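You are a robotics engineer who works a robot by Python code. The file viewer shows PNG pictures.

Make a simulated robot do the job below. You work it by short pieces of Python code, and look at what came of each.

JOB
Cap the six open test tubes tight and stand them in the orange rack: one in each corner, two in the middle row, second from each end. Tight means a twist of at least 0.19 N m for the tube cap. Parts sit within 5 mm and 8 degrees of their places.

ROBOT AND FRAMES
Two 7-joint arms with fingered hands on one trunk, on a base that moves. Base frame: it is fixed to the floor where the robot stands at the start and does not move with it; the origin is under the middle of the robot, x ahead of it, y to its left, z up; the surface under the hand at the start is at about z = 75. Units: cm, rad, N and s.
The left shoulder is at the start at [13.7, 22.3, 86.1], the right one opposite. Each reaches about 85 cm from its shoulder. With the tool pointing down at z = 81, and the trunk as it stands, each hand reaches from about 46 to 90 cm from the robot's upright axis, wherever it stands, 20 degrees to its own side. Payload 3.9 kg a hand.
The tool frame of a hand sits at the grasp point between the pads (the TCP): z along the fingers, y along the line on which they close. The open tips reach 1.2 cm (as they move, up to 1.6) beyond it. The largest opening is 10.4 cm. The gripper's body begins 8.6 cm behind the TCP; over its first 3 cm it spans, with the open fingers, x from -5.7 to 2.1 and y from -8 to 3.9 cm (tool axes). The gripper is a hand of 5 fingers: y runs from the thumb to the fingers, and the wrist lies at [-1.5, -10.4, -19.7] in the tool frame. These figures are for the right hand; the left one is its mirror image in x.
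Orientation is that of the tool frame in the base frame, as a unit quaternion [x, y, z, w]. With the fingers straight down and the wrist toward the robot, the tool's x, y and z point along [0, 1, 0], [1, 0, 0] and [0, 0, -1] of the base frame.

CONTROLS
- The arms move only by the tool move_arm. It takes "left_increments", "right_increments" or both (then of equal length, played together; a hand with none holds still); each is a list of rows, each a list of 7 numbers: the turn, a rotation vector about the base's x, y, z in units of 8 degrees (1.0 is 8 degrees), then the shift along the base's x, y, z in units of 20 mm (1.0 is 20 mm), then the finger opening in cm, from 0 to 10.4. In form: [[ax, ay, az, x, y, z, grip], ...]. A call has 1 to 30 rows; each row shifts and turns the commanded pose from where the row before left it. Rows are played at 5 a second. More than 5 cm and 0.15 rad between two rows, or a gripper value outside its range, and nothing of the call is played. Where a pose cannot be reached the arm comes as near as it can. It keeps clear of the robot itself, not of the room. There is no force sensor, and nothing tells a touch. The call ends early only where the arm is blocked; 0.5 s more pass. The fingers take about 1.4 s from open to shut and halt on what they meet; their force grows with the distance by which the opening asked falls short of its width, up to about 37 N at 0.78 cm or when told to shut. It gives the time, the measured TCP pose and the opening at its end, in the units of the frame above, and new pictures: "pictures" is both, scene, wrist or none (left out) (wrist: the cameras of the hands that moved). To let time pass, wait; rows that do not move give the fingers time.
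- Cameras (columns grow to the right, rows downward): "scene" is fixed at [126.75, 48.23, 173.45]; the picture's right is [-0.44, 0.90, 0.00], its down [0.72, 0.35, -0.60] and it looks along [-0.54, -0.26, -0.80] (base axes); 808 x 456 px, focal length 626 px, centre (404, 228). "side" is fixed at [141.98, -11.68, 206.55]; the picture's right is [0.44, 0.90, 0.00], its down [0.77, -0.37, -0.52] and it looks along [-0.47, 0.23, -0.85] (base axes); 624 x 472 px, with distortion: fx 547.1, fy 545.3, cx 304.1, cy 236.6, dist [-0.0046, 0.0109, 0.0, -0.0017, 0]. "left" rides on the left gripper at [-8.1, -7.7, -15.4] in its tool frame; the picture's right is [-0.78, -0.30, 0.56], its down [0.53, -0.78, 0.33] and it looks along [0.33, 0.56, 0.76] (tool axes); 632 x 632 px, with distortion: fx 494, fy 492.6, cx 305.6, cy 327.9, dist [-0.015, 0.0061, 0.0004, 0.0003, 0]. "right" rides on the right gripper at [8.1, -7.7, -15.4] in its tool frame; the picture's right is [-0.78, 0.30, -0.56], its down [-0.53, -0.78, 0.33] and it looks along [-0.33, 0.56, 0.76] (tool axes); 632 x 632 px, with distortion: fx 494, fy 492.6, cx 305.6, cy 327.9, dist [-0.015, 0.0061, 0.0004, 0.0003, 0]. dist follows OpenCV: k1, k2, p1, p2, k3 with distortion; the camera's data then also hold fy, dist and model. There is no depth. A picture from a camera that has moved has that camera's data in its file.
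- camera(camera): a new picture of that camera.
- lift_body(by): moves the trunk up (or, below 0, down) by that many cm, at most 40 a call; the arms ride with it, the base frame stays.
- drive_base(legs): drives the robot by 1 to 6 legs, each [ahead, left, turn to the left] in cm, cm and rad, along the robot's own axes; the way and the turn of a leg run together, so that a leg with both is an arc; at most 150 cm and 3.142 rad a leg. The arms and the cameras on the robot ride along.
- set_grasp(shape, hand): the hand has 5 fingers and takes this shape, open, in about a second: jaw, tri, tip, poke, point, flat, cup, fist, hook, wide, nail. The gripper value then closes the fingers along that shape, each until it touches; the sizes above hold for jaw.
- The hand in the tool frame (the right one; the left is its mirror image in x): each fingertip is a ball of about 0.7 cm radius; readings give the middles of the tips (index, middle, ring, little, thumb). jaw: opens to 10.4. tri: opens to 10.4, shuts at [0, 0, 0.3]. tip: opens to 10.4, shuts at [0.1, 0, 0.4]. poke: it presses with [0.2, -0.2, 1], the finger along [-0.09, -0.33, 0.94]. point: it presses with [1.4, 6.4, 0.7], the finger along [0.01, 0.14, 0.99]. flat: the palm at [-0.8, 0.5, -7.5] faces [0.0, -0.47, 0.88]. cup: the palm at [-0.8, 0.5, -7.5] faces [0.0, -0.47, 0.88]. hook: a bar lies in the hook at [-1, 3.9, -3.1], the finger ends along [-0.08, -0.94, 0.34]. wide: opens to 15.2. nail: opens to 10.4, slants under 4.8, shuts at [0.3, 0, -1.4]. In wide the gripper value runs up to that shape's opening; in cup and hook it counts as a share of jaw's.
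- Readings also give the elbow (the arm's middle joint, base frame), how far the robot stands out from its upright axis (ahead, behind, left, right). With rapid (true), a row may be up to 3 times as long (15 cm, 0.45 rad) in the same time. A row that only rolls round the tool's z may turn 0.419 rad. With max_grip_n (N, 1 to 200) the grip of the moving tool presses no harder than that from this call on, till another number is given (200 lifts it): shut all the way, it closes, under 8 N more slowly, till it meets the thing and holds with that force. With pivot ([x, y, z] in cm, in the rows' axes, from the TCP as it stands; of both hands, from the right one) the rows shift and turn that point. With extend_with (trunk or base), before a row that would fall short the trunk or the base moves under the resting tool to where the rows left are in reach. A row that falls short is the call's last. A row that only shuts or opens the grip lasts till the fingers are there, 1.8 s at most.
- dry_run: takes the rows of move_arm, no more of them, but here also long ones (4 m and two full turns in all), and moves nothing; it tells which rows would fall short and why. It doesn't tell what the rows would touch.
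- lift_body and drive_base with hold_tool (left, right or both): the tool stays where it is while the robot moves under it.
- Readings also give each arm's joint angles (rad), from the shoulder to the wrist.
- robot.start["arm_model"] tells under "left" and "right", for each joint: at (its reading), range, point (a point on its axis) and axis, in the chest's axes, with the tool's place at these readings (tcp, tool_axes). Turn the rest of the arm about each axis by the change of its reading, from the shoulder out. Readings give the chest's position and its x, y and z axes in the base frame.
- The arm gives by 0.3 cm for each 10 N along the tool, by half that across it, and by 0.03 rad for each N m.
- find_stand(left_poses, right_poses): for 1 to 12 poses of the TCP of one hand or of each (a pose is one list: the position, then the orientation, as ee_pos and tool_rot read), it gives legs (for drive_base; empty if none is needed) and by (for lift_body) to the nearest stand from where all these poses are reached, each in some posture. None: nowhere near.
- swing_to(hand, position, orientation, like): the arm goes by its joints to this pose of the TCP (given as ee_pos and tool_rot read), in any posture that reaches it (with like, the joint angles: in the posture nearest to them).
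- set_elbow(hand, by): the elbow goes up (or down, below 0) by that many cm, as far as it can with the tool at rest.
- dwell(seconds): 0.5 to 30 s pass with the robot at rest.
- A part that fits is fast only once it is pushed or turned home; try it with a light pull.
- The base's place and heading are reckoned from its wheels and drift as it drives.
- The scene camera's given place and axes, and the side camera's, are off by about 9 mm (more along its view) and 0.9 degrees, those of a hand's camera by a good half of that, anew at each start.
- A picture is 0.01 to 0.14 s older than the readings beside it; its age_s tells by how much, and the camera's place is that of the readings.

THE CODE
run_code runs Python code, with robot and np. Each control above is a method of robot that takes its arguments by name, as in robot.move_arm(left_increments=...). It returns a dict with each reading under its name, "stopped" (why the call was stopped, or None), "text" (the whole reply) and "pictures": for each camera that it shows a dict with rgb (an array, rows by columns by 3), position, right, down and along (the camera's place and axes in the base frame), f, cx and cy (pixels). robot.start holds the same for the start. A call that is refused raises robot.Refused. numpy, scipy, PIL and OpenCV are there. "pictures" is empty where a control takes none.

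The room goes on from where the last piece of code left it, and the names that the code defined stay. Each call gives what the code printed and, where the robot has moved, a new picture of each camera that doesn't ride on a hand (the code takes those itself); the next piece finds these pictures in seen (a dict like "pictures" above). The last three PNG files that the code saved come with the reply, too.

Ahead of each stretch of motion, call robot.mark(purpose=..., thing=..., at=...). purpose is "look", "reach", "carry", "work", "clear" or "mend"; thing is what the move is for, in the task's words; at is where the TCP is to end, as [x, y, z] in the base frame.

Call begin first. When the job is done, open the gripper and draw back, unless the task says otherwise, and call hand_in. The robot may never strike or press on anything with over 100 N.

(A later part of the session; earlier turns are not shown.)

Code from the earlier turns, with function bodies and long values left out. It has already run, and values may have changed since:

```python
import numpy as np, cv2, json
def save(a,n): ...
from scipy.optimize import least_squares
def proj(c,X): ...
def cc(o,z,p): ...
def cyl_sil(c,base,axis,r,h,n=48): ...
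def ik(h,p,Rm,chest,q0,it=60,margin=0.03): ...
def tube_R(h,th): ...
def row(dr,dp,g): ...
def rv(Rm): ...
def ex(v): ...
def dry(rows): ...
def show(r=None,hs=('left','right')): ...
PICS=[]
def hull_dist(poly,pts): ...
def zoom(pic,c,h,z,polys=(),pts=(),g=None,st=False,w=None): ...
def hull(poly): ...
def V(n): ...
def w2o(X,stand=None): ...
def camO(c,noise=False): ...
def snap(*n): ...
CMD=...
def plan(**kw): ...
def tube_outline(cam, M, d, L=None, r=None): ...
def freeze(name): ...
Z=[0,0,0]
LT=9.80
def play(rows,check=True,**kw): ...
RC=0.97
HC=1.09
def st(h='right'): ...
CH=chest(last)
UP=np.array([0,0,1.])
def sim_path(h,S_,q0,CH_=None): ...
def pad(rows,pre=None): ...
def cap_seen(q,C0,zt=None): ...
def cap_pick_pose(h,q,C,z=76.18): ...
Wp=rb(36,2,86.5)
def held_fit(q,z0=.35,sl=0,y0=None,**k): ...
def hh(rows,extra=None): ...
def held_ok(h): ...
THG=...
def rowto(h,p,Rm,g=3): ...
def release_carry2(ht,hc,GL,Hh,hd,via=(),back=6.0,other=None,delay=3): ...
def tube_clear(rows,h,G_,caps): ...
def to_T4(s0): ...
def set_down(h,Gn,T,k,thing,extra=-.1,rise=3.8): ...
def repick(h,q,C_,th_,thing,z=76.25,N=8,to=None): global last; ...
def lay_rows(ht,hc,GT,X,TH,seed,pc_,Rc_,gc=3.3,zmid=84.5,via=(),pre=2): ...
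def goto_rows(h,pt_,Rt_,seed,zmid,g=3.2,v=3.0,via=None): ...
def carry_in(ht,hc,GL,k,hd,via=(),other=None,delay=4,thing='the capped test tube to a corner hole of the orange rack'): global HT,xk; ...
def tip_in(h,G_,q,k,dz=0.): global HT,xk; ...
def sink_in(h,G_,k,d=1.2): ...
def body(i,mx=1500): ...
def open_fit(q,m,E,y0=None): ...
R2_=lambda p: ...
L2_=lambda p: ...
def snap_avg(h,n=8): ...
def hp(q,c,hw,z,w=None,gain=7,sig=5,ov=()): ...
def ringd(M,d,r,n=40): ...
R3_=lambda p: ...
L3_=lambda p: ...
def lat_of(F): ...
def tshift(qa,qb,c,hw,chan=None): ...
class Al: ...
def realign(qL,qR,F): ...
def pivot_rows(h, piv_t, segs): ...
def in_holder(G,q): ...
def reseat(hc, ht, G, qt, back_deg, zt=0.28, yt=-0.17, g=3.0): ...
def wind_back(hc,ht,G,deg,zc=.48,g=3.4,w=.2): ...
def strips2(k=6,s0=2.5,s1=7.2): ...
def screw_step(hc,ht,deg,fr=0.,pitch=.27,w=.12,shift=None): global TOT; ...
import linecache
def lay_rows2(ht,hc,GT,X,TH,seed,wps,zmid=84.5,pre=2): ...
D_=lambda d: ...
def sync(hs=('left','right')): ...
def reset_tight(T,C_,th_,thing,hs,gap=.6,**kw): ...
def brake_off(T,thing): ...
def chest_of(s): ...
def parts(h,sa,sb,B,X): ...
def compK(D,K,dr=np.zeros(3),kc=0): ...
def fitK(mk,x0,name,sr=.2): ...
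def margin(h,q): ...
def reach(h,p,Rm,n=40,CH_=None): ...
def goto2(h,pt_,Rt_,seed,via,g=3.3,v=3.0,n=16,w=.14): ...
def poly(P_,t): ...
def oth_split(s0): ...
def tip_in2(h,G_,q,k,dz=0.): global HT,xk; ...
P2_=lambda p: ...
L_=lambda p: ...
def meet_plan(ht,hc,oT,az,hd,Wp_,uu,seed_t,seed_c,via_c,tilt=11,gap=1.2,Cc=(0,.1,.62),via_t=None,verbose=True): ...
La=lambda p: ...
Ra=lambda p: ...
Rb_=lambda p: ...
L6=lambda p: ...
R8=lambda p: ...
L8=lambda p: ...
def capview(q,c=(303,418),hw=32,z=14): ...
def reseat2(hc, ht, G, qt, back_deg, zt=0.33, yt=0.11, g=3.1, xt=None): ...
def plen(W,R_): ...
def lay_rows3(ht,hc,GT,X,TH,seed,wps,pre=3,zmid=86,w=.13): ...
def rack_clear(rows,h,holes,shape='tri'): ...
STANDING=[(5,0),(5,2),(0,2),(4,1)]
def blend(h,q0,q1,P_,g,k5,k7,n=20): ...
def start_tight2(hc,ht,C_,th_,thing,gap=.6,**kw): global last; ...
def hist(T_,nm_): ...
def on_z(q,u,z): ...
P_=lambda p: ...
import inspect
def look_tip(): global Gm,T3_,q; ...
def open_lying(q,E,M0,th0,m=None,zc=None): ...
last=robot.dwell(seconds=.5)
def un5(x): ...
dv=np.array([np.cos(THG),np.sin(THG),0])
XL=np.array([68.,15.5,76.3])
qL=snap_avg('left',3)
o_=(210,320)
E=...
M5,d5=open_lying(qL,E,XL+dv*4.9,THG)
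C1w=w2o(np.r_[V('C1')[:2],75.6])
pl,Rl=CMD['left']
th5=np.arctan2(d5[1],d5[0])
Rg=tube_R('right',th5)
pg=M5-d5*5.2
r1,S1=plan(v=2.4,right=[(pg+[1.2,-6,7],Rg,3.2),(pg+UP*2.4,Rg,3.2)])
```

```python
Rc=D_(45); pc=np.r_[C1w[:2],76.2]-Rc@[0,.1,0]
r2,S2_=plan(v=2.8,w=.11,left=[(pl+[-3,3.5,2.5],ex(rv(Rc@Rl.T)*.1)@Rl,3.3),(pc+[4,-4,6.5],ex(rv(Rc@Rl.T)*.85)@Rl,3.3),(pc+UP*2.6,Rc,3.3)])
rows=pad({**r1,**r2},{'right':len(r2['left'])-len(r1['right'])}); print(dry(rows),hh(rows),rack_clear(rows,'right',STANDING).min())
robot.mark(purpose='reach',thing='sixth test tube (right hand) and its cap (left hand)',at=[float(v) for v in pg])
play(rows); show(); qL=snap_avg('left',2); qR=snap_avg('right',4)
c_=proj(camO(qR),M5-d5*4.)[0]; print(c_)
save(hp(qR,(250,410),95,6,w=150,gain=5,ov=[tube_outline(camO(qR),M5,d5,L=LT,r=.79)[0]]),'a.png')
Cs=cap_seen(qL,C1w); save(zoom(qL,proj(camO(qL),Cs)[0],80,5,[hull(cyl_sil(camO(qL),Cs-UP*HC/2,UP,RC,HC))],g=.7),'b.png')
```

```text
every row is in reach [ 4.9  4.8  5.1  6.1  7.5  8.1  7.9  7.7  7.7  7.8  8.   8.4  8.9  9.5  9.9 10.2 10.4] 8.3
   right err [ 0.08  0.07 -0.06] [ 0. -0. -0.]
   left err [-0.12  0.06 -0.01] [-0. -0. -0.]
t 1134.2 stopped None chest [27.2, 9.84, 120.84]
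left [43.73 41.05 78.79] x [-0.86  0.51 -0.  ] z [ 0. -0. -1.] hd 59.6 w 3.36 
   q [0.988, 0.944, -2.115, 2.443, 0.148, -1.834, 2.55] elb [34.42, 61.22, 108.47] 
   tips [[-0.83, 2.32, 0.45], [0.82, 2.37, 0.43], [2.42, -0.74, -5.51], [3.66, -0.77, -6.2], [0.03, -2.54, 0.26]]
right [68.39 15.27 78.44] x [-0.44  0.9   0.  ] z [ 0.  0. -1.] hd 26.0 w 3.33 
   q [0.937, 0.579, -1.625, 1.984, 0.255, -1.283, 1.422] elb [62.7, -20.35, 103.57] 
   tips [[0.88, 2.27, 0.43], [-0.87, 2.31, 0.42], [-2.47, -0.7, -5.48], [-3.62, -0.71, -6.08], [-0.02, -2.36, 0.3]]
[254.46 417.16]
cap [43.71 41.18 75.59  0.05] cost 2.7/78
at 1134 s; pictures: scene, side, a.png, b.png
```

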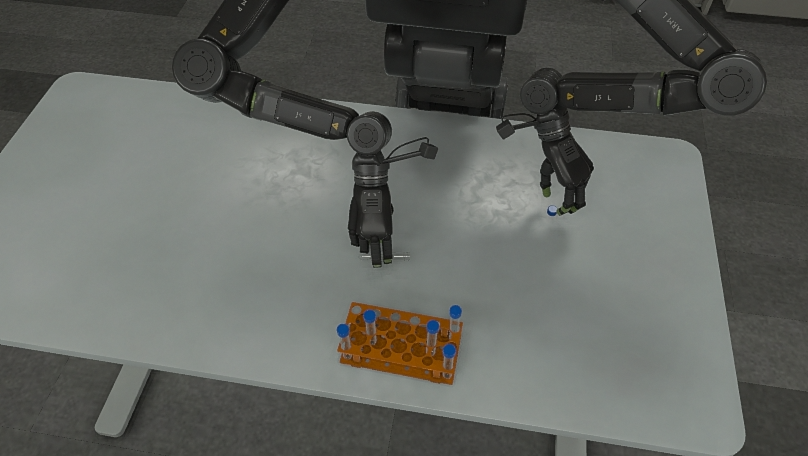

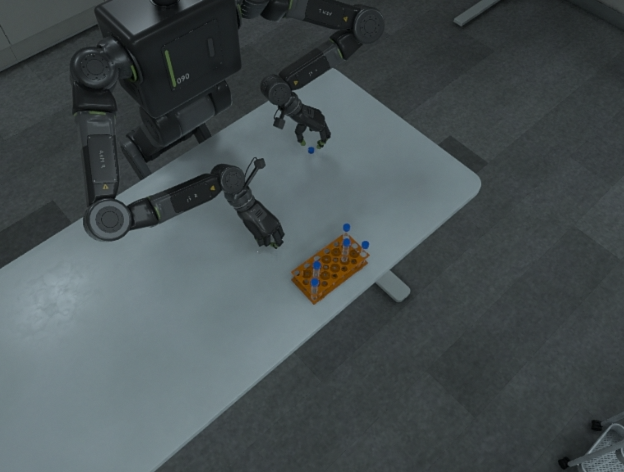

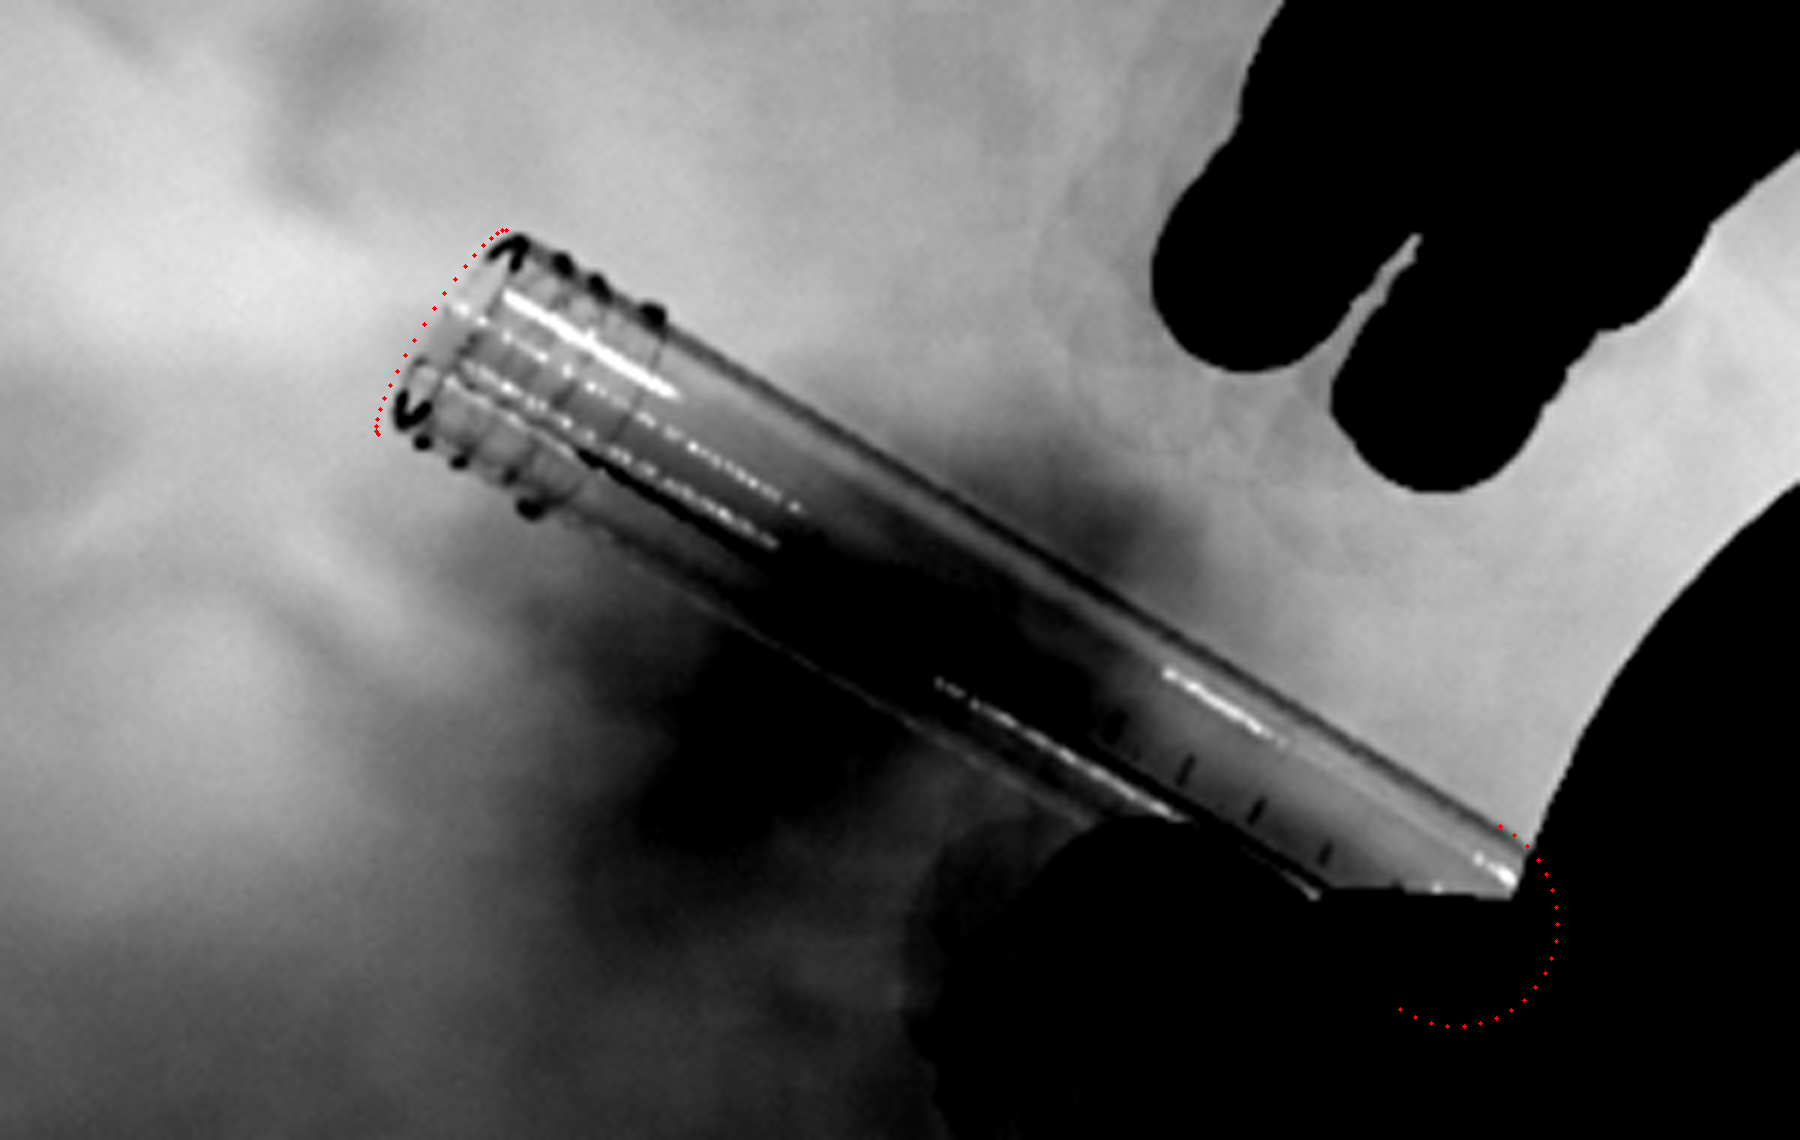

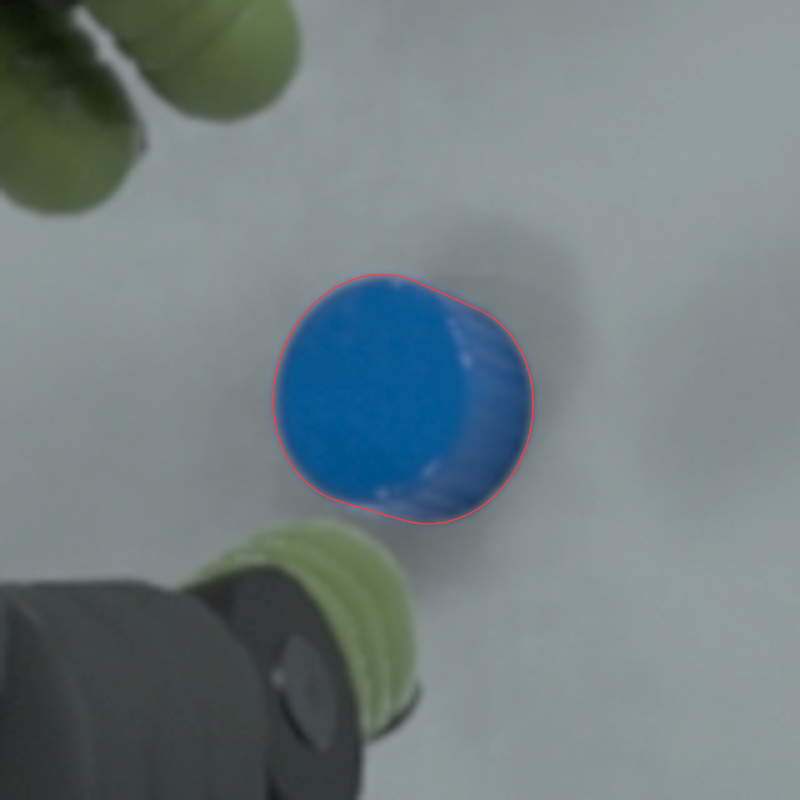

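```python
o_=(100,315)
E=[cc(o_,6,p) for p in[(750,376),(950,496),(1200,646),(1450,796),(600,540),(800,659),(1000,778)]]
M5,d5=open_lying(qR,E,M5,th5,m=cc(o_,6,(461,331)))
th5=np.arctan2(d5[1],d5[0]); Rg=tube_R('right',th5); X=M5-d5*5.2
pg=CMD['right'][0]+(X-qR['tool'][0])*[1,1,0]+Rg[:,1]*.1; pg[2]=76.12
r1,S1=plan(v=1.0,right=[(pg,Rg,3.2)]); pc,Rc=cap_pick_pose('left',qL,Cs); r2,S2_=plan(v=1.0,left=[(pc,Rc,3.3)]); print(pg,pc)
robot.mark(purpose='reach',thing='sixth test tube (right hand) and its cap (left hand)',at=[float(v) for v in pg])
play(pad({**r1,**r2}),free=False); show(); qL=snap('left'); qR=snap_avg('right',3)
print('tube in the right hand',qR['tool'][1].T@(X-qR['tool'][0])); Cs2=cap_seen(qL,Cs); print('cap in the left hand',qL['tool'][1].T@(Cs2-qL['tool'][0]))
save(np.hstack([zoom(qR,(250,395),80,5,w=110,g=.7),zoom(qL,(315,405),80,5,g=.7)]),'a.png')
```

```text
mouth [66.13 19.81 75.82] dir 115.5 rms 0.79
[68.41 15.13 76.12] [43.8  41.   76.16]
   right err [-0.01 -0.13  0.1 ] [ 0. -0.  0.]
   left err [0.08 0.03 0.  ] [ 0.   -0.01 -0.  ]
t 1135.1 stopped None chest [27.14, 9.82, 121.07]
left [43.88 41.03 76.16] x [-0.86  0.5  -0.01] z [ 0.01  0.   -1.  ] hd 59.7 w 3.36 
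   q [0.916, 0.927, -2.096, 2.356, 0.099, -1.785, 2.552] elb [34.15, 60.66, 107.22] 
   tips [[-0.83, 2.32, 0.45], [0.82, 2.37, 0.43], [2.42, -0.74, -5.51], [3.66, -0.77, -6.2], [0.03, -2.54, 0.26]]
right [68.4  15.   76.22] x [-0.43  0.9  -0.  ] z [ 0.  0. -1.] hd 25.6 w 3.33 
   q [0.895, 0.567, -1.635, 1.925, 0.209, -1.239, 1.436] elb [62.01, -20.41, 102.52] 
   tips [[0.88, 2.27, 0.43], [-0.87, 2.31, 0.42], [-2.47, -0.7, -5.48], [-3.62, -0.71, -6.08], [-0.02, -2.36, 0.3]]
tube in the right hand [ 0.08 -0.02  0.42]
cap [43.89 41.07 75.59 -0.05] cost 3.0/85
cap in the left hand [-0.03 -0.01  0.62]
at 1135 s; pictures: scene, side, a.png
```

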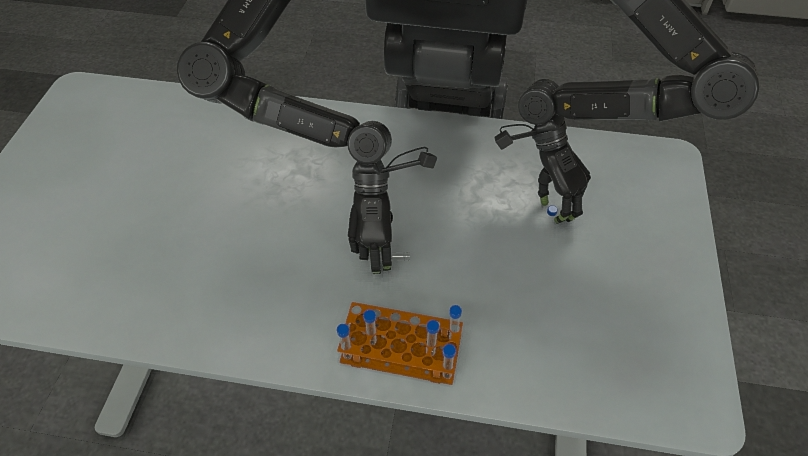

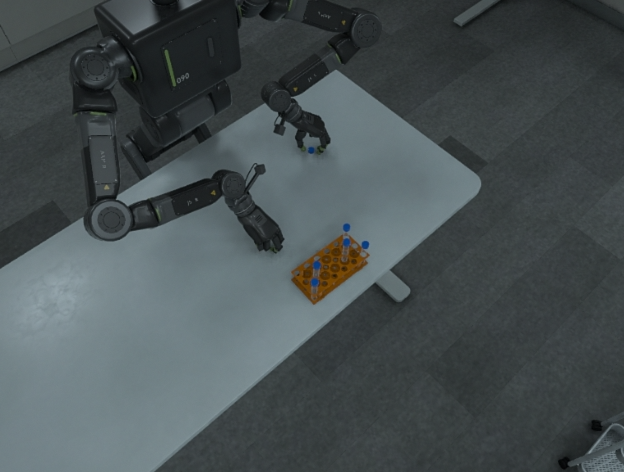

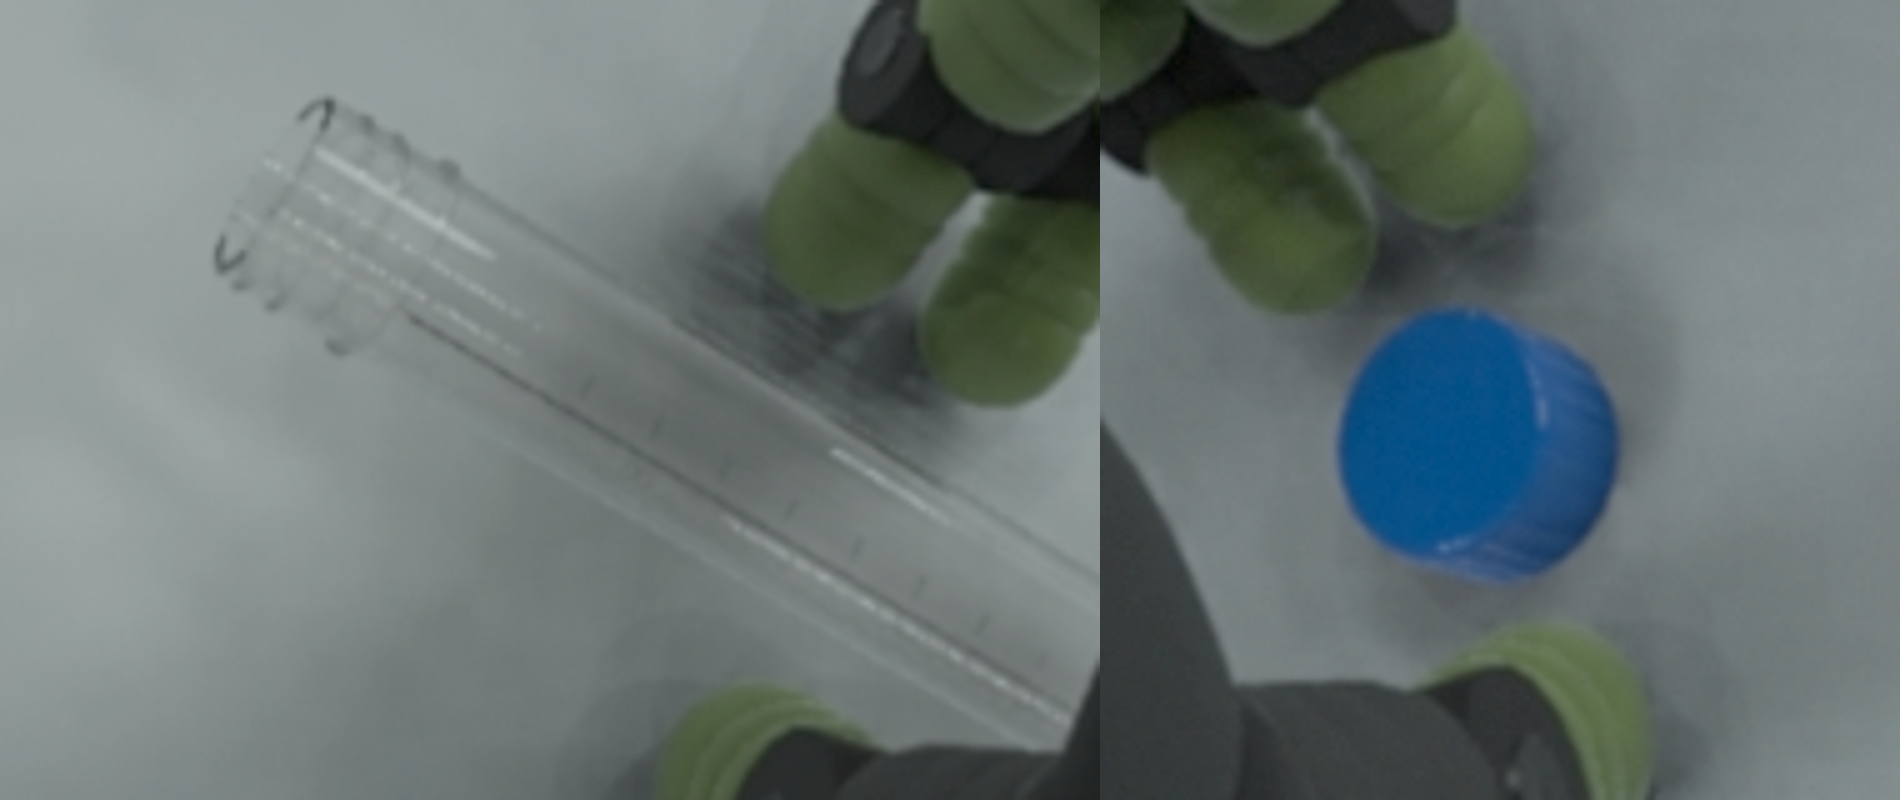

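```python
Rr=CMD['right'][1]
play({'right':[row(Z,Rr[:,1]*.1-UP*.1,2.6)]},free=False); st('right')
play({'right':[row(Z,Z,0)]},free=False,max_grip_n=10)
play({'left':[row(Z,-CMD['left'][1][:,1]*.06,0)]},free=False,max_grip_n=15); last=robot.dwell(seconds=.5); st('left'); st('right')
qR=snap_avg('right',4); qL=snap('left'); print(qR['tool'][0])
save(np.hstack([hp(qR,(250,395),80,5,w=110,gain=4),zoom(qL,(315,405),80,5,g=.7)]),'a.png')
```

```text
right err [ 0.05 -0.06  0.11] [ 0. -0.  0.]
   right w 2.66 I [0.8, 1.88, 0.33] M [-0.91, 1.68, 0.18] T [0.05, -1.2, -0.03]
   right err [ 0.07 -0.09  0.32] [ 0. -0.  0.]
   left err [-0.12  0.07  0.13] [-0.01 -0.   -0.  ]
   left w 0.83 I [-0.89, 0.99, 0.54] M [0.84, 1.1, 0.45] T [0.01, -1.87, 0.38]
   right w 1.06 I [0.86, 1.16, 0.62] M [-0.77, 1.24, 0.37] T [0.05, -1.32, 0.23]
[68.49 15.18 76.25]
at 1138 s; pictures: scene, side, a.png
```

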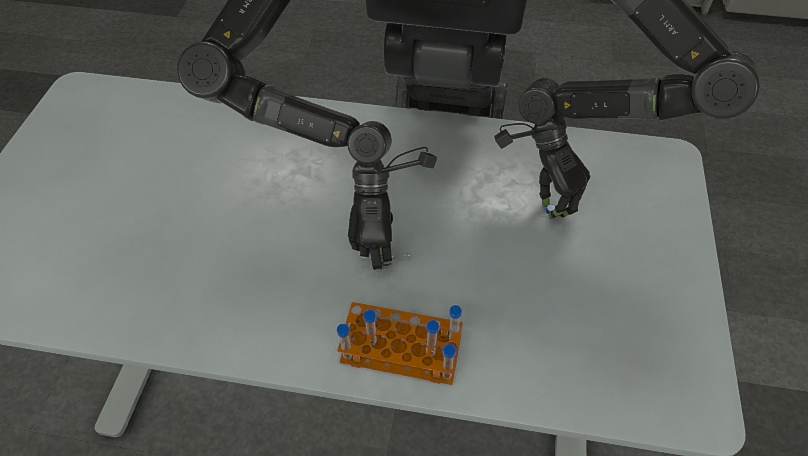

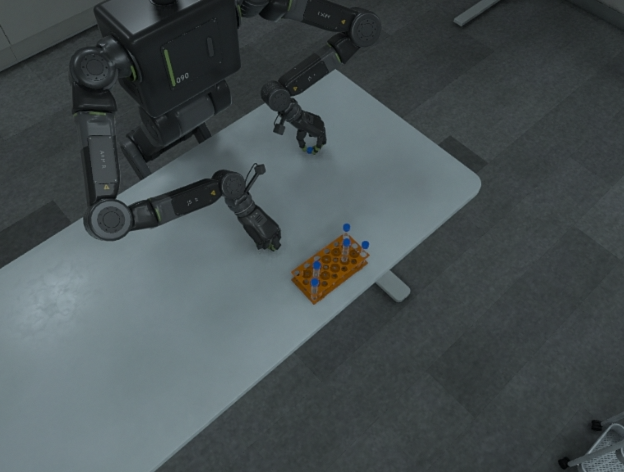

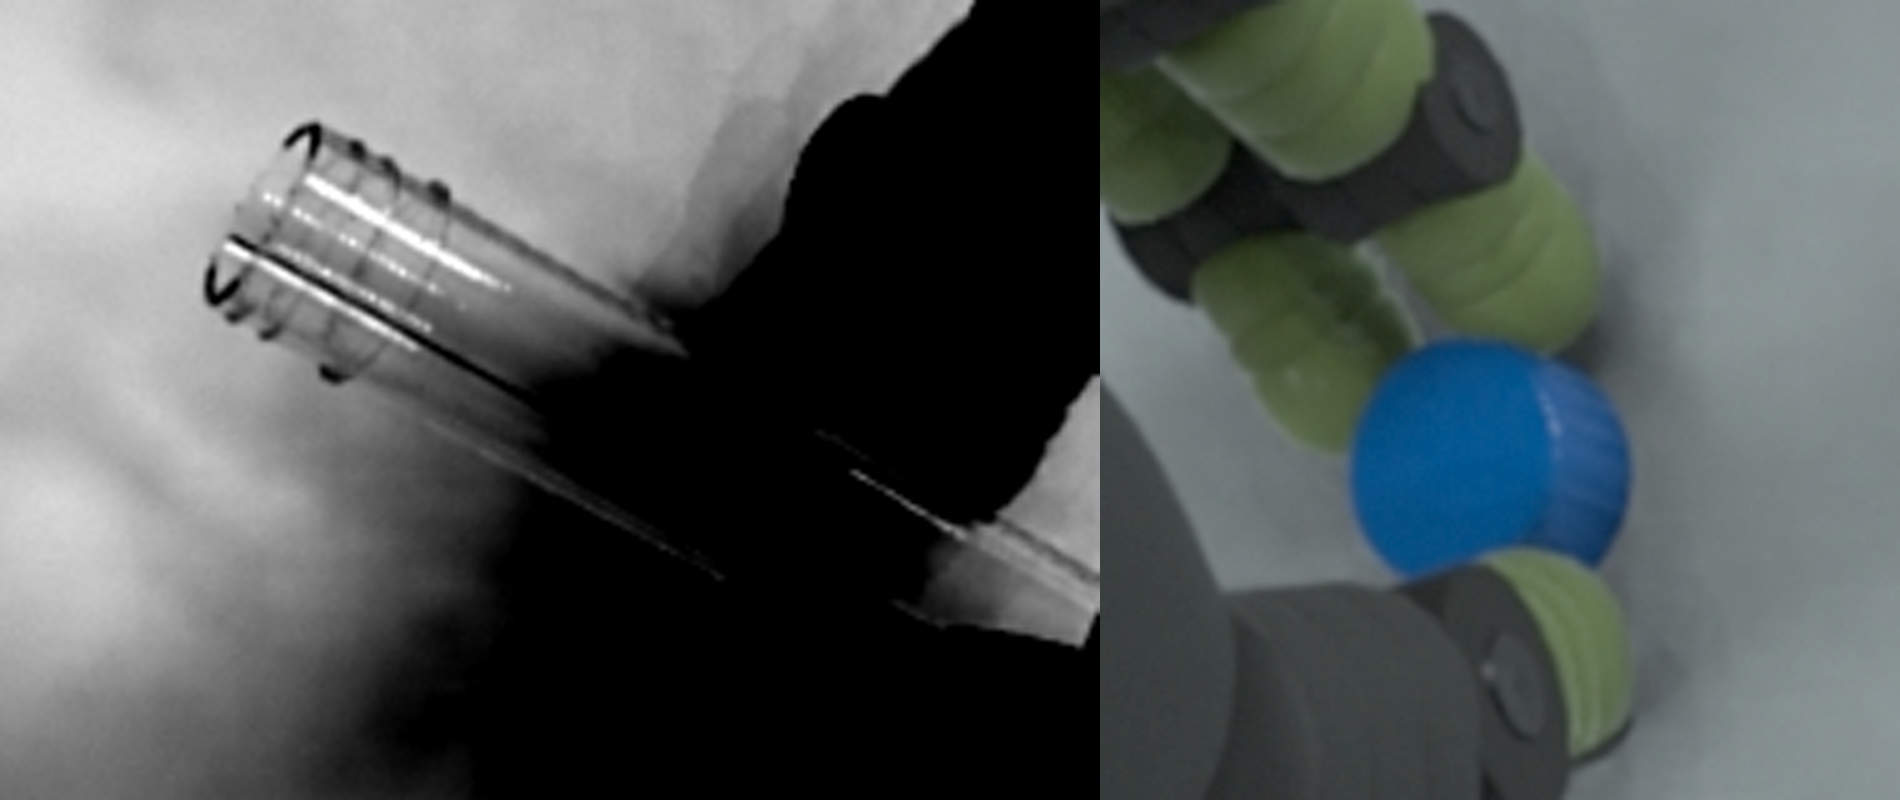

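```python
robot.mark(purpose='carry',thing='sixth test tube and its cap, to meet in front of the chest',at=[float(v) for v in Wp])
play({'right':[row(Z,[0,0,z_],0) for z_ in(.3,.5,.7,.8,.6)],'left':[row(Z,[0,0,z_],0) for z_ in(.2,.5,.7,.8,.8)]},free=False); st('left'); st('right'); held_ok('right')
qR=snap_avg('right',6); qL=snap('left'); freeze('C1')
save(np.hstack([hp(qR,(250,395),85,6,w=115,gain=4),zoom(qL,(315,415),85,6,w=50,g=.7)]),'a.png')
```

```text
right err [-0.06 -0.13  0.13] [ 0. -0.  0.]
   left err [-0.06  0.03 -0.09] [-0. -0. -0.]
   left w 0.9 I [-0.9, 1.12, 0.36] M [0.84, 1.1, 0.45] T [-0.01, -1.64, 0.33]
   right w 1.05 I [0.86, 1.16, 0.62] M [-0.77, 1.24, 0.37] T [0.05, -1.32, 0.23]
pad gap 2.52
at 1140 s; pictures: scene, side, a.png
```

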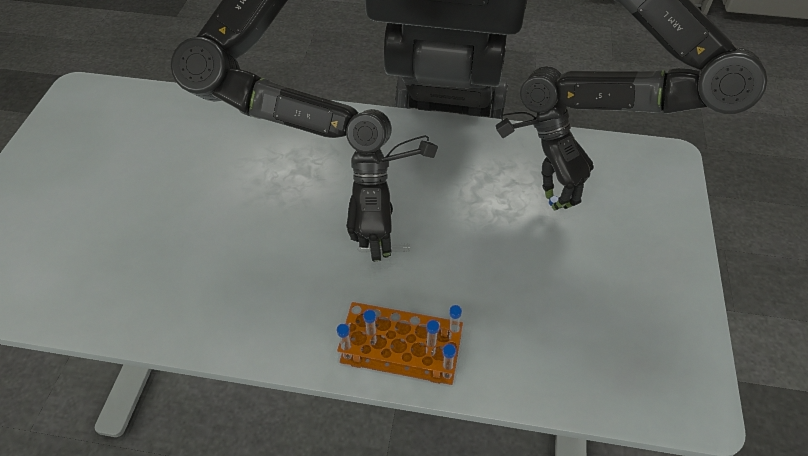

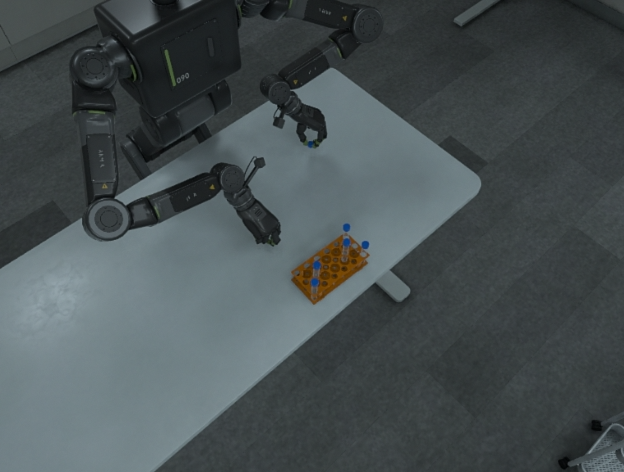

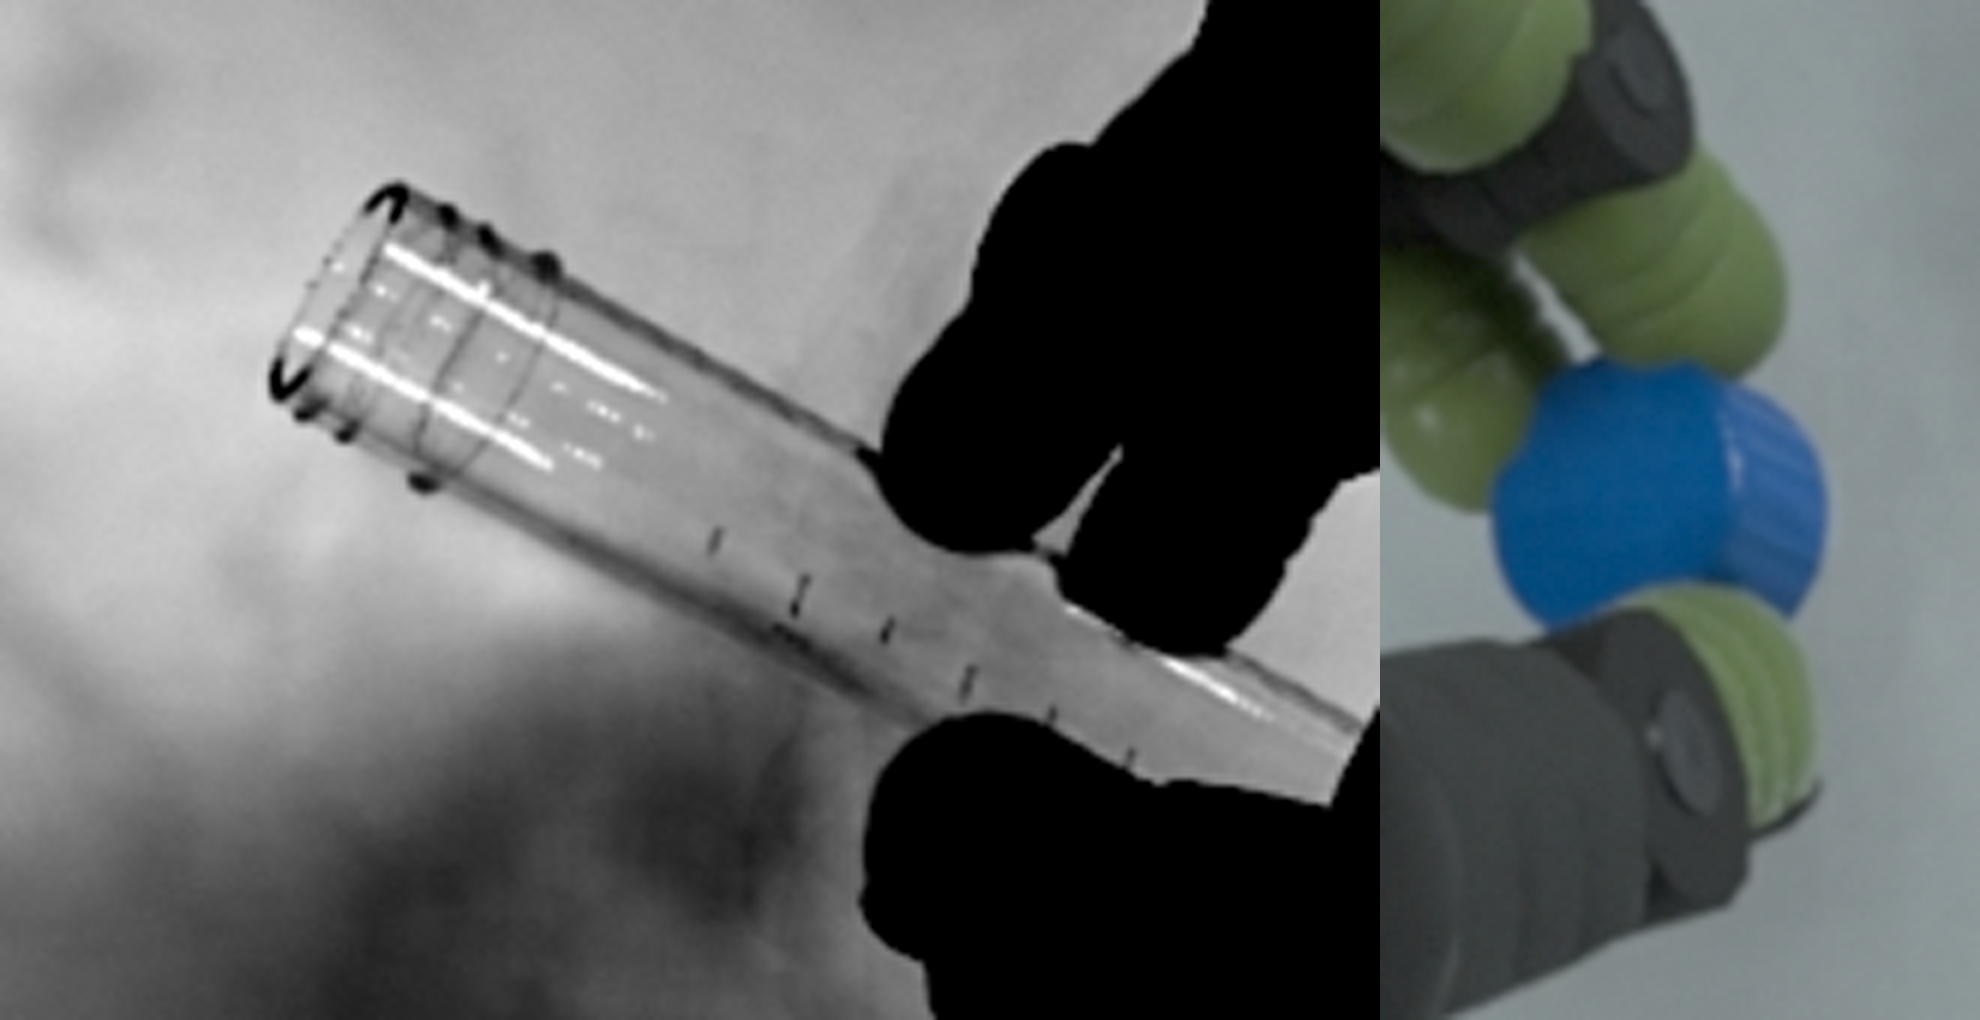

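```python
R_=lambda p:cc((135,310),6,p)
oT=open_fit(qR,R_((339,292)),[R_(p) for p in[(600,297),(720,363),(840,431),(1260,670),(1340,716),(480,509),(620,582),(760,655),(880,717)]]); print(oT['Mt'],oT['dt'])
save(zoom(qL,(312,415),45,16,g=.7,w=50),'a.png')
def cap_in_hand(q,Ec,Tc=(),C0=(0,0,.65),sd=(.1,.15,.2)):
    cam=camO(q); p,Rm=q['tool']
    def un(x): a=np.array([x[3],x[4],-1.]); a/=np.linalg.norm(a); return p+Rm@x[:3],Rm@a
    def f(x):
        C,a=un(x); r=[hull_dist(cyl_sil(cam,C-a*HC/2,a,RC,HC),np.array(Ec))/.5,(x[:3]-C0)/sd,x[3:]/.15]
        if len(Tc): r.append(hull_dist(proj(cam,ringd(C+a*HC/2,a,RC-.03)),np.array(Tc))/.5)
        return np.concatenate(r)
    s=least_squares(f,np.r_[C0,0,0],loss='soft_l1'); print('cap in hand',s.x[:3],'tilt',np.degrees(s.x[3:]),'rms %.2f'%s.fun.std()); return s.x,un(s.x)
```

```text
z 0.58 slope 0.05 xm 5.17 yslope -0.019 dy 0.00 cost 1.4
[ 5.16 -0.15  0.82] [ 1.   -0.02  0.05]
at 1140 s; pictures: a.png
```

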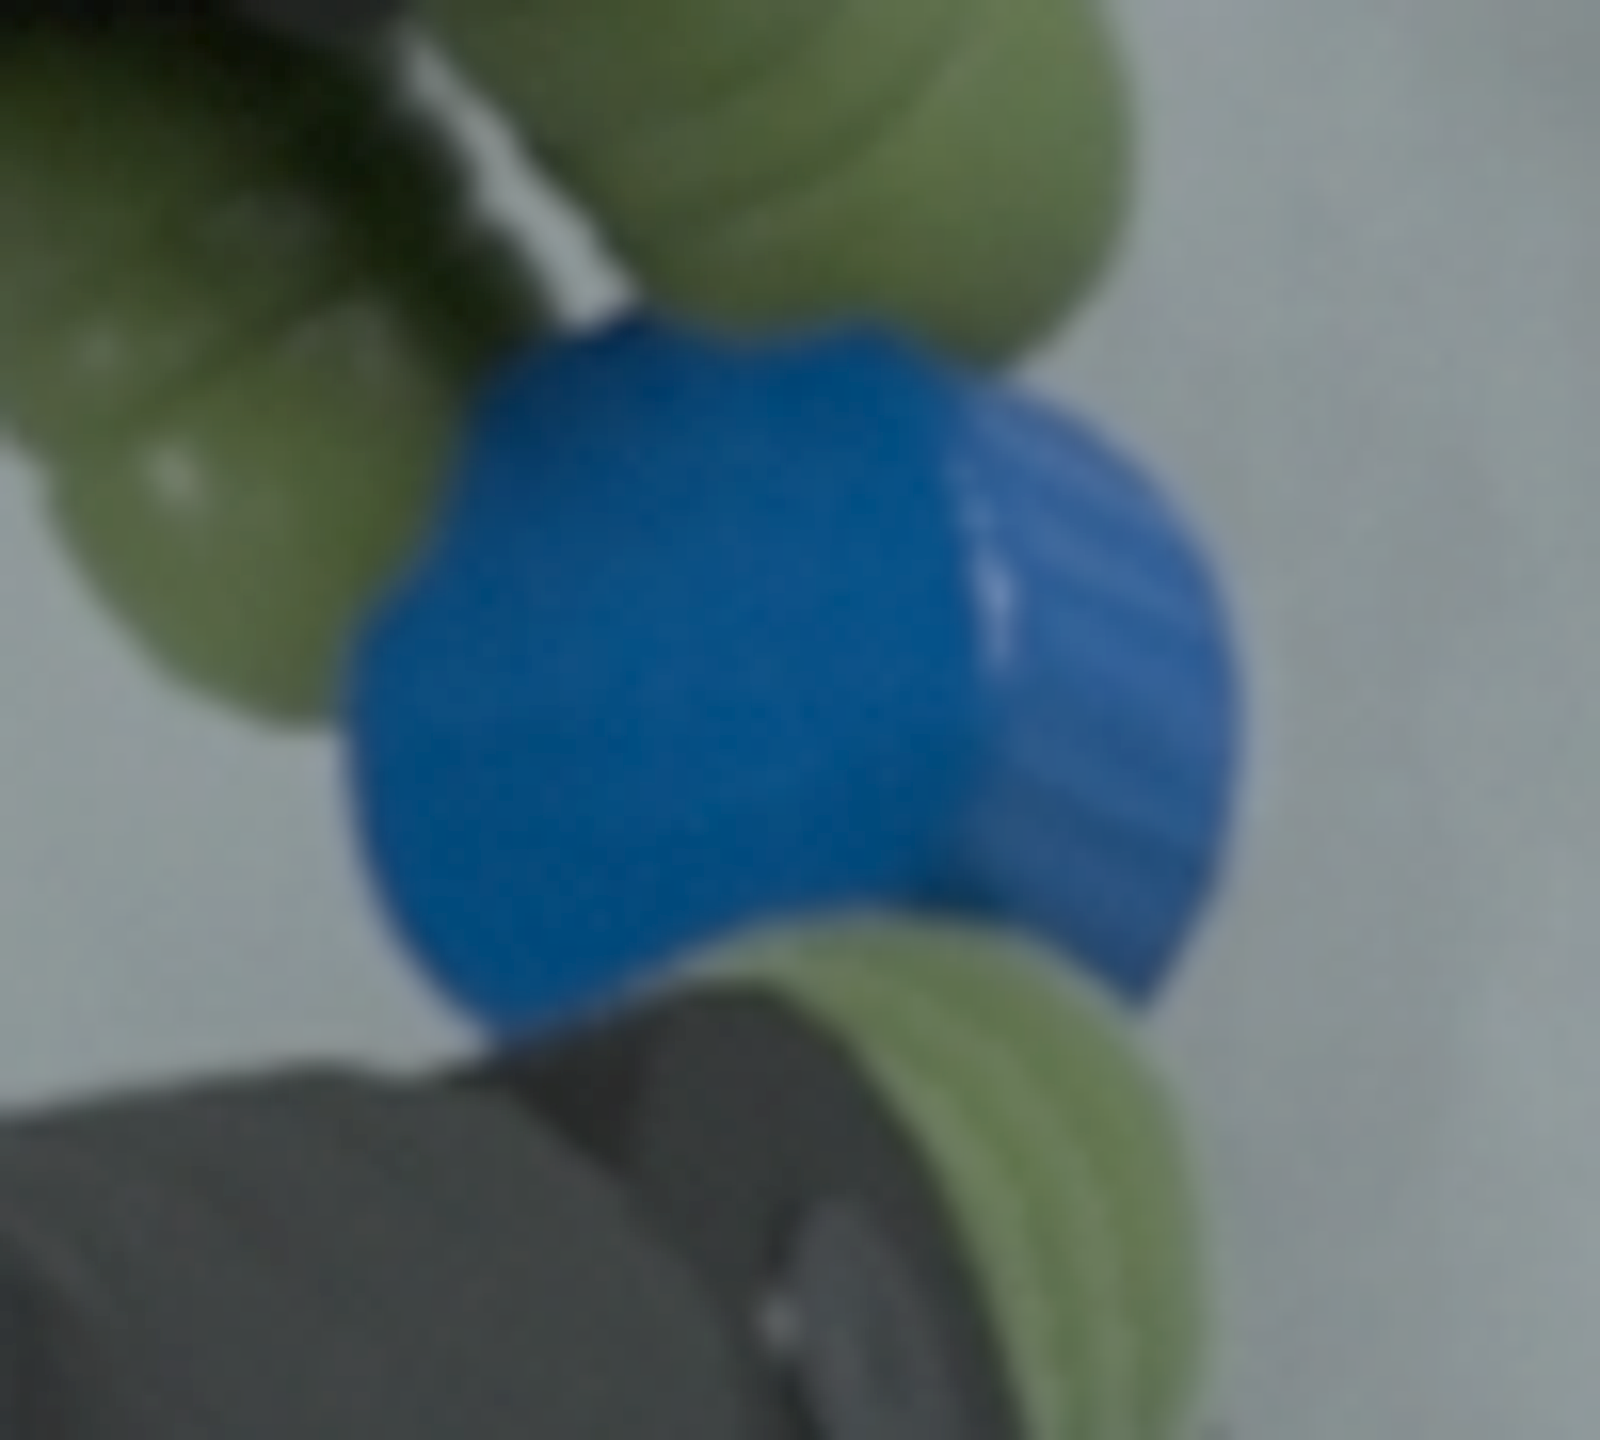

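```python
Ls=[(k,p_) for k,p_ in enumerate(PICS) if p_['name']=='right' and 'state' in p_ and .7<p_['state']['right_grip_width']<1.9]
seen_=None; sel=[]
for k,p_ in Ls:
    t=p_['state']['right_fingertips']; key=(tuple(t[0]),tuple(t[1]),tuple(t[4]))
    if key!=seen_ and abs(t[0][1]+t[1][1]-2*t[4][1]-5.1)<.35 and abs(p_['tool'][1][2,2])>.9 and p_['tool'][0][2]<83: sel.append(k); print(k,round(p_['state']['time']),p_['state']['right_grip_width'],key,np.round(p_['tool'][0],2))
    seen_=key
```

```text
164 185 0.93 ((0.93, 0.94, 0.5), (-0.85, 1.09, 0.41), (0.05, -1.61, 0.38)) [66.93 19.97 77.  ]
232 239 1.12 ((0.91, 1.26, 0.46), (-0.91, 1.21, 0.24), (0.01, -1.38, 0.22)) [68.84 20.12 76.43]
234 240 0.98 ((0.91, 1.26, 0.46), (-0.91, 1.21, 0.24), (0.03, -1.3, 0.31)) [68.84 20.12 76.44]
238 242 0.91 ((0.88, 1.08, 0.37), (-0.92, 1.07, 0.34), (-0.13, -1.32, 0.26)) [68.8  20.14 76.49]
268 279 1.14 ((0.78, 1.32, 0.47), (-0.91, 1.26, 0.42), (0.12, -1.28, 0.26)) [67.85 21.99 76.31]
269 281 1.04 ((0.78, 1.32, 0.47), (-0.91, 1.26, 0.42), (0.01, -1.31, 0.23)) [67.96 21.99 78.76]
288 304 1.16 ((0.92, 1.1, 0.41), (-0.96, 1.24, 0.43), (-0.03, -1.28, 0.25)) [66.61  6.77 76.33]
329 364 1.16 ((0.93, 1.1, 0.35), (-0.94, 1.25, 0.28), (-0.01, -1.33, 0.27)) [66.62 20.03 76.59]
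345 395 0.9 ((0.9, 1.2, 0.57), (-0.8, 1.34, 0.42), (-0.03, -1.39, 0.26)) [67.04 20.58 78.8 ]
347 400 0.9 ((0.87, 1.05, 0.4), (-0.91, 1.27, 0.47), (-0.03, -1.39, 0.26)) [67.1  20.57 78.88]
360 420 1.18 ((0.9, 1.28, 0.34), (-1.03, 1.19, 0.29), (-0.05, -1.23, 0.29)) [ 82.86 -17.95  79.29]
487 556 1.1 ((0.91, 1.1, 0.37), (-0.95, 1.1, 0.24), (-0.05, -1.39, 0.27)) [55.68  8.39 76.23]
491 558 1.03 ((0.9, 1.06, 0.39), (-0.95, 1.1, 0.24), (-0.05, -1.48, 0.26)) [55.65  8.41 76.23]
569 620 0.96 ((1.01, 1.11, 0.35), (-0.85, 1.06, 0.41), (0.09, -1.55, 0.35)) [68.99 13.53 77.04]
638 673 1.11 ((0.72, 1.01, 0.37), (-0.91, 1.15, 0.38), (0.02, -1.34, 0.24)) [68.66 13.56 78.86]
673 739 1.15 ((0.77, 1.07, 0.41), (-0.81, 1.19, 0.3), (-0.01, -1.39, 0.35)) [68.64 13.4  78.68]
688 768 1.13 ((0.85, 1.04, 0.45), (-0.81, 0.99, 0.44), (0.04, -1.47, 0.27)) [53.8   8.9  78.77]
703 800 1.4 ((0.82, 1.33, 0.42), (-0.89, 1.36, 0.44), (-0.01, -1.2, 0.22)) [68.68 13.28 78.76]
716 829 0.94 ((0.92, 1.1, 0.39), (-0.93, 1.09, 0.45), (0.03, -1.46, 0.37)) [82.05  2.28 76.34]
848 955 1.27 ((0.97, 1.26, 0.4), (-0.88, 1.3, 0.38), (0.0, -1.22, 0.29)) [68.44 13.03 78.85]
866 988 1.02 ((0.8, 1.08, 0.45), (-0.97, 1.03, 0.3), (-0.03, -1.43, 0.28)) [101.27 -24.6   76.24]
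868 990 0.94 ((0.8, 1.08, 0.45), (-0.93, 1.18, 0.41), (-0.07, -1.45, 0.27)) [101.31 -24.73  79.06]
958 1086 1.12 ((0.89, 1.29, 0.36), (-0.74, 1.09, 0.38), (0.13, -1.42, 0.31)) [68.47 13.12 78.85]
986 1138 1.06 ((0.86, 1.16, 0.62), (-0.77, 1.24, 0.37), (0.05, -1.32, 0.23)) [68.49 15.18 76.25]
at 1140 s; pictures: none, as the robot has not moved
```

```python
ims=[zoom(p_,(295,405),60,6,g=.7,w=55) for p_ in (qR,PICS[958],PICS[360])]
save(np.hstack(ims),'a.png')
for k in (360,288,958): 
    try:
        o=held_fit(PICS[k],z0=.4); print(k,o['z'],o['sl'],o['y0'])
    except Exception as e: print(k,e)
o=held_fit(qR,z0=.5); print(o['z'],o['sl'],o['y0'])
```

```text
no edges
360 'NoneType' object is not subscriptable
288 0.7610123287124044 0.015055801501734219 -0.05500000000000005
958 0.12315436322715906 -0.11401934267253166 -0.11499999999999999
0.41264376890999505 0.1359075868492527 -0.06000000000000005
at 1140 s; pictures: a.png
```

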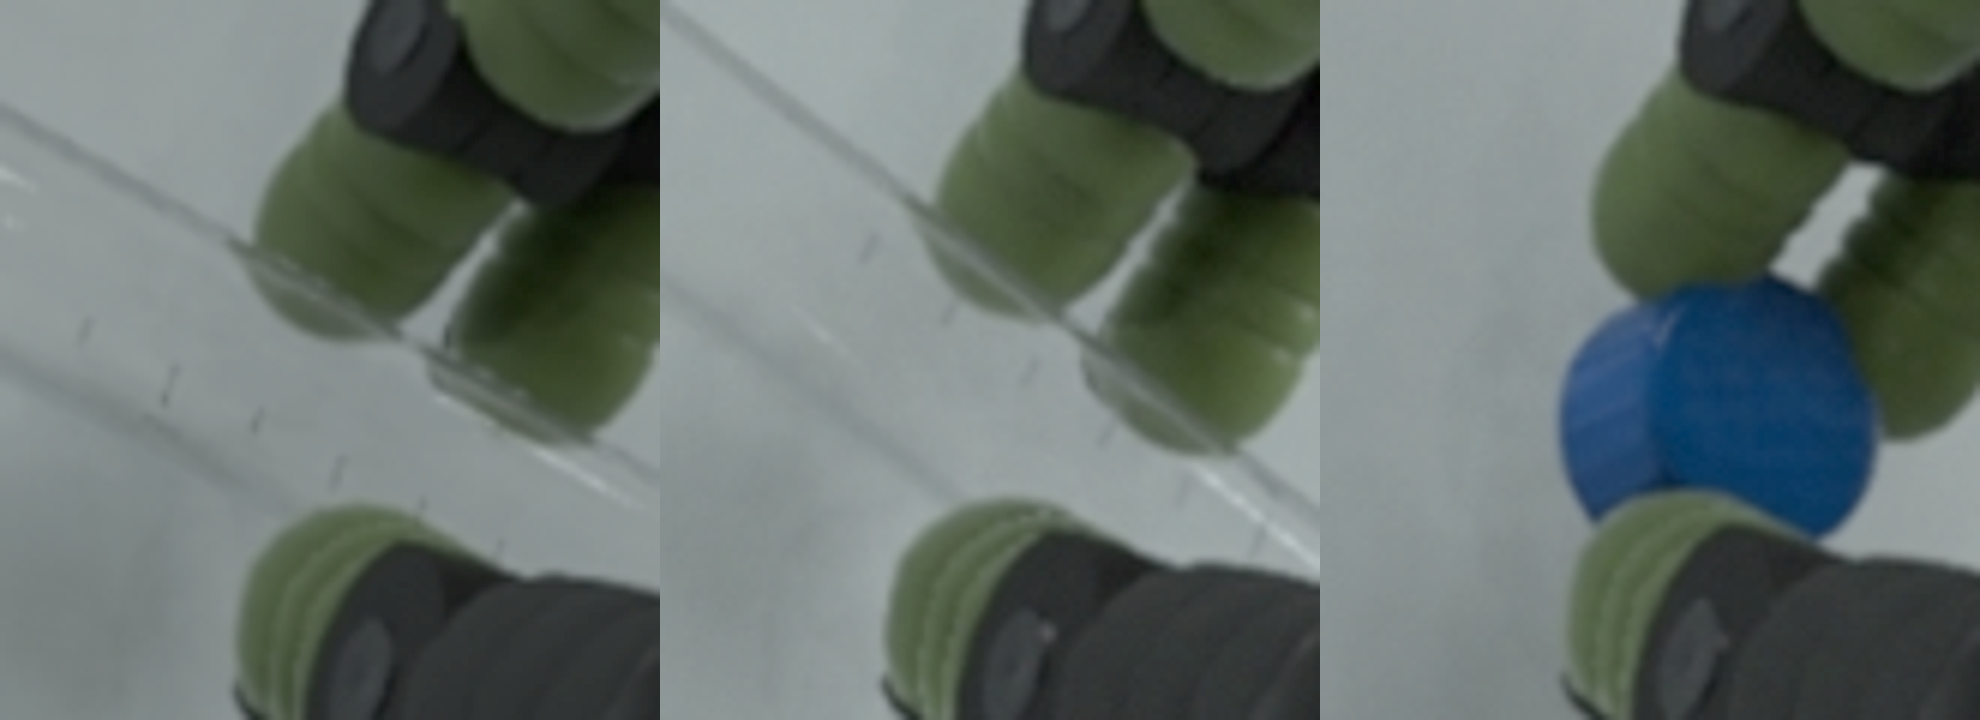

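```python
pr,Rr=CMD['right']
robot.mark(purpose='mend',thing='sixth test tube sits at the very fingertips: grip it deeper',at=[float(v) for v in np.r_[pr[:2],76.13]])
dz=pr[2]-76.42
play({'right':[row(Z,-UP*dz*f,0) for f in(.25,.35,.25,.15)]},free=False)
play({'right':[row(Z,Z,2.8)]},free=False); play({'right':[row(Z,-UP*.28,2.8)]},free=False); st('right')
qR=snap_avg('right',3); print(qR['tool'][0],CMD['right'][0])
save(hp(qR,(250,395),85,6,w=115,gain=4),'a.png')
```

```text
right err [-0.08 -0.16  0.14] [ 0. -0.  0.]
   right err [-0.04 -0.15  0.16] [ 0. -0.  0.]
   right err [-0.03 -0.25  0.11] [ 0. -0.  0.]
   right w 2.76 I [0.92, 2.06, 0.4] M [-0.74, 2.05, 0.39] T [-0.01, -2.24, 0.28]
[68.58 14.97 76.36] [68.5  15.18 76.14]
at 1144 s; pictures: scene, side, a.png
```

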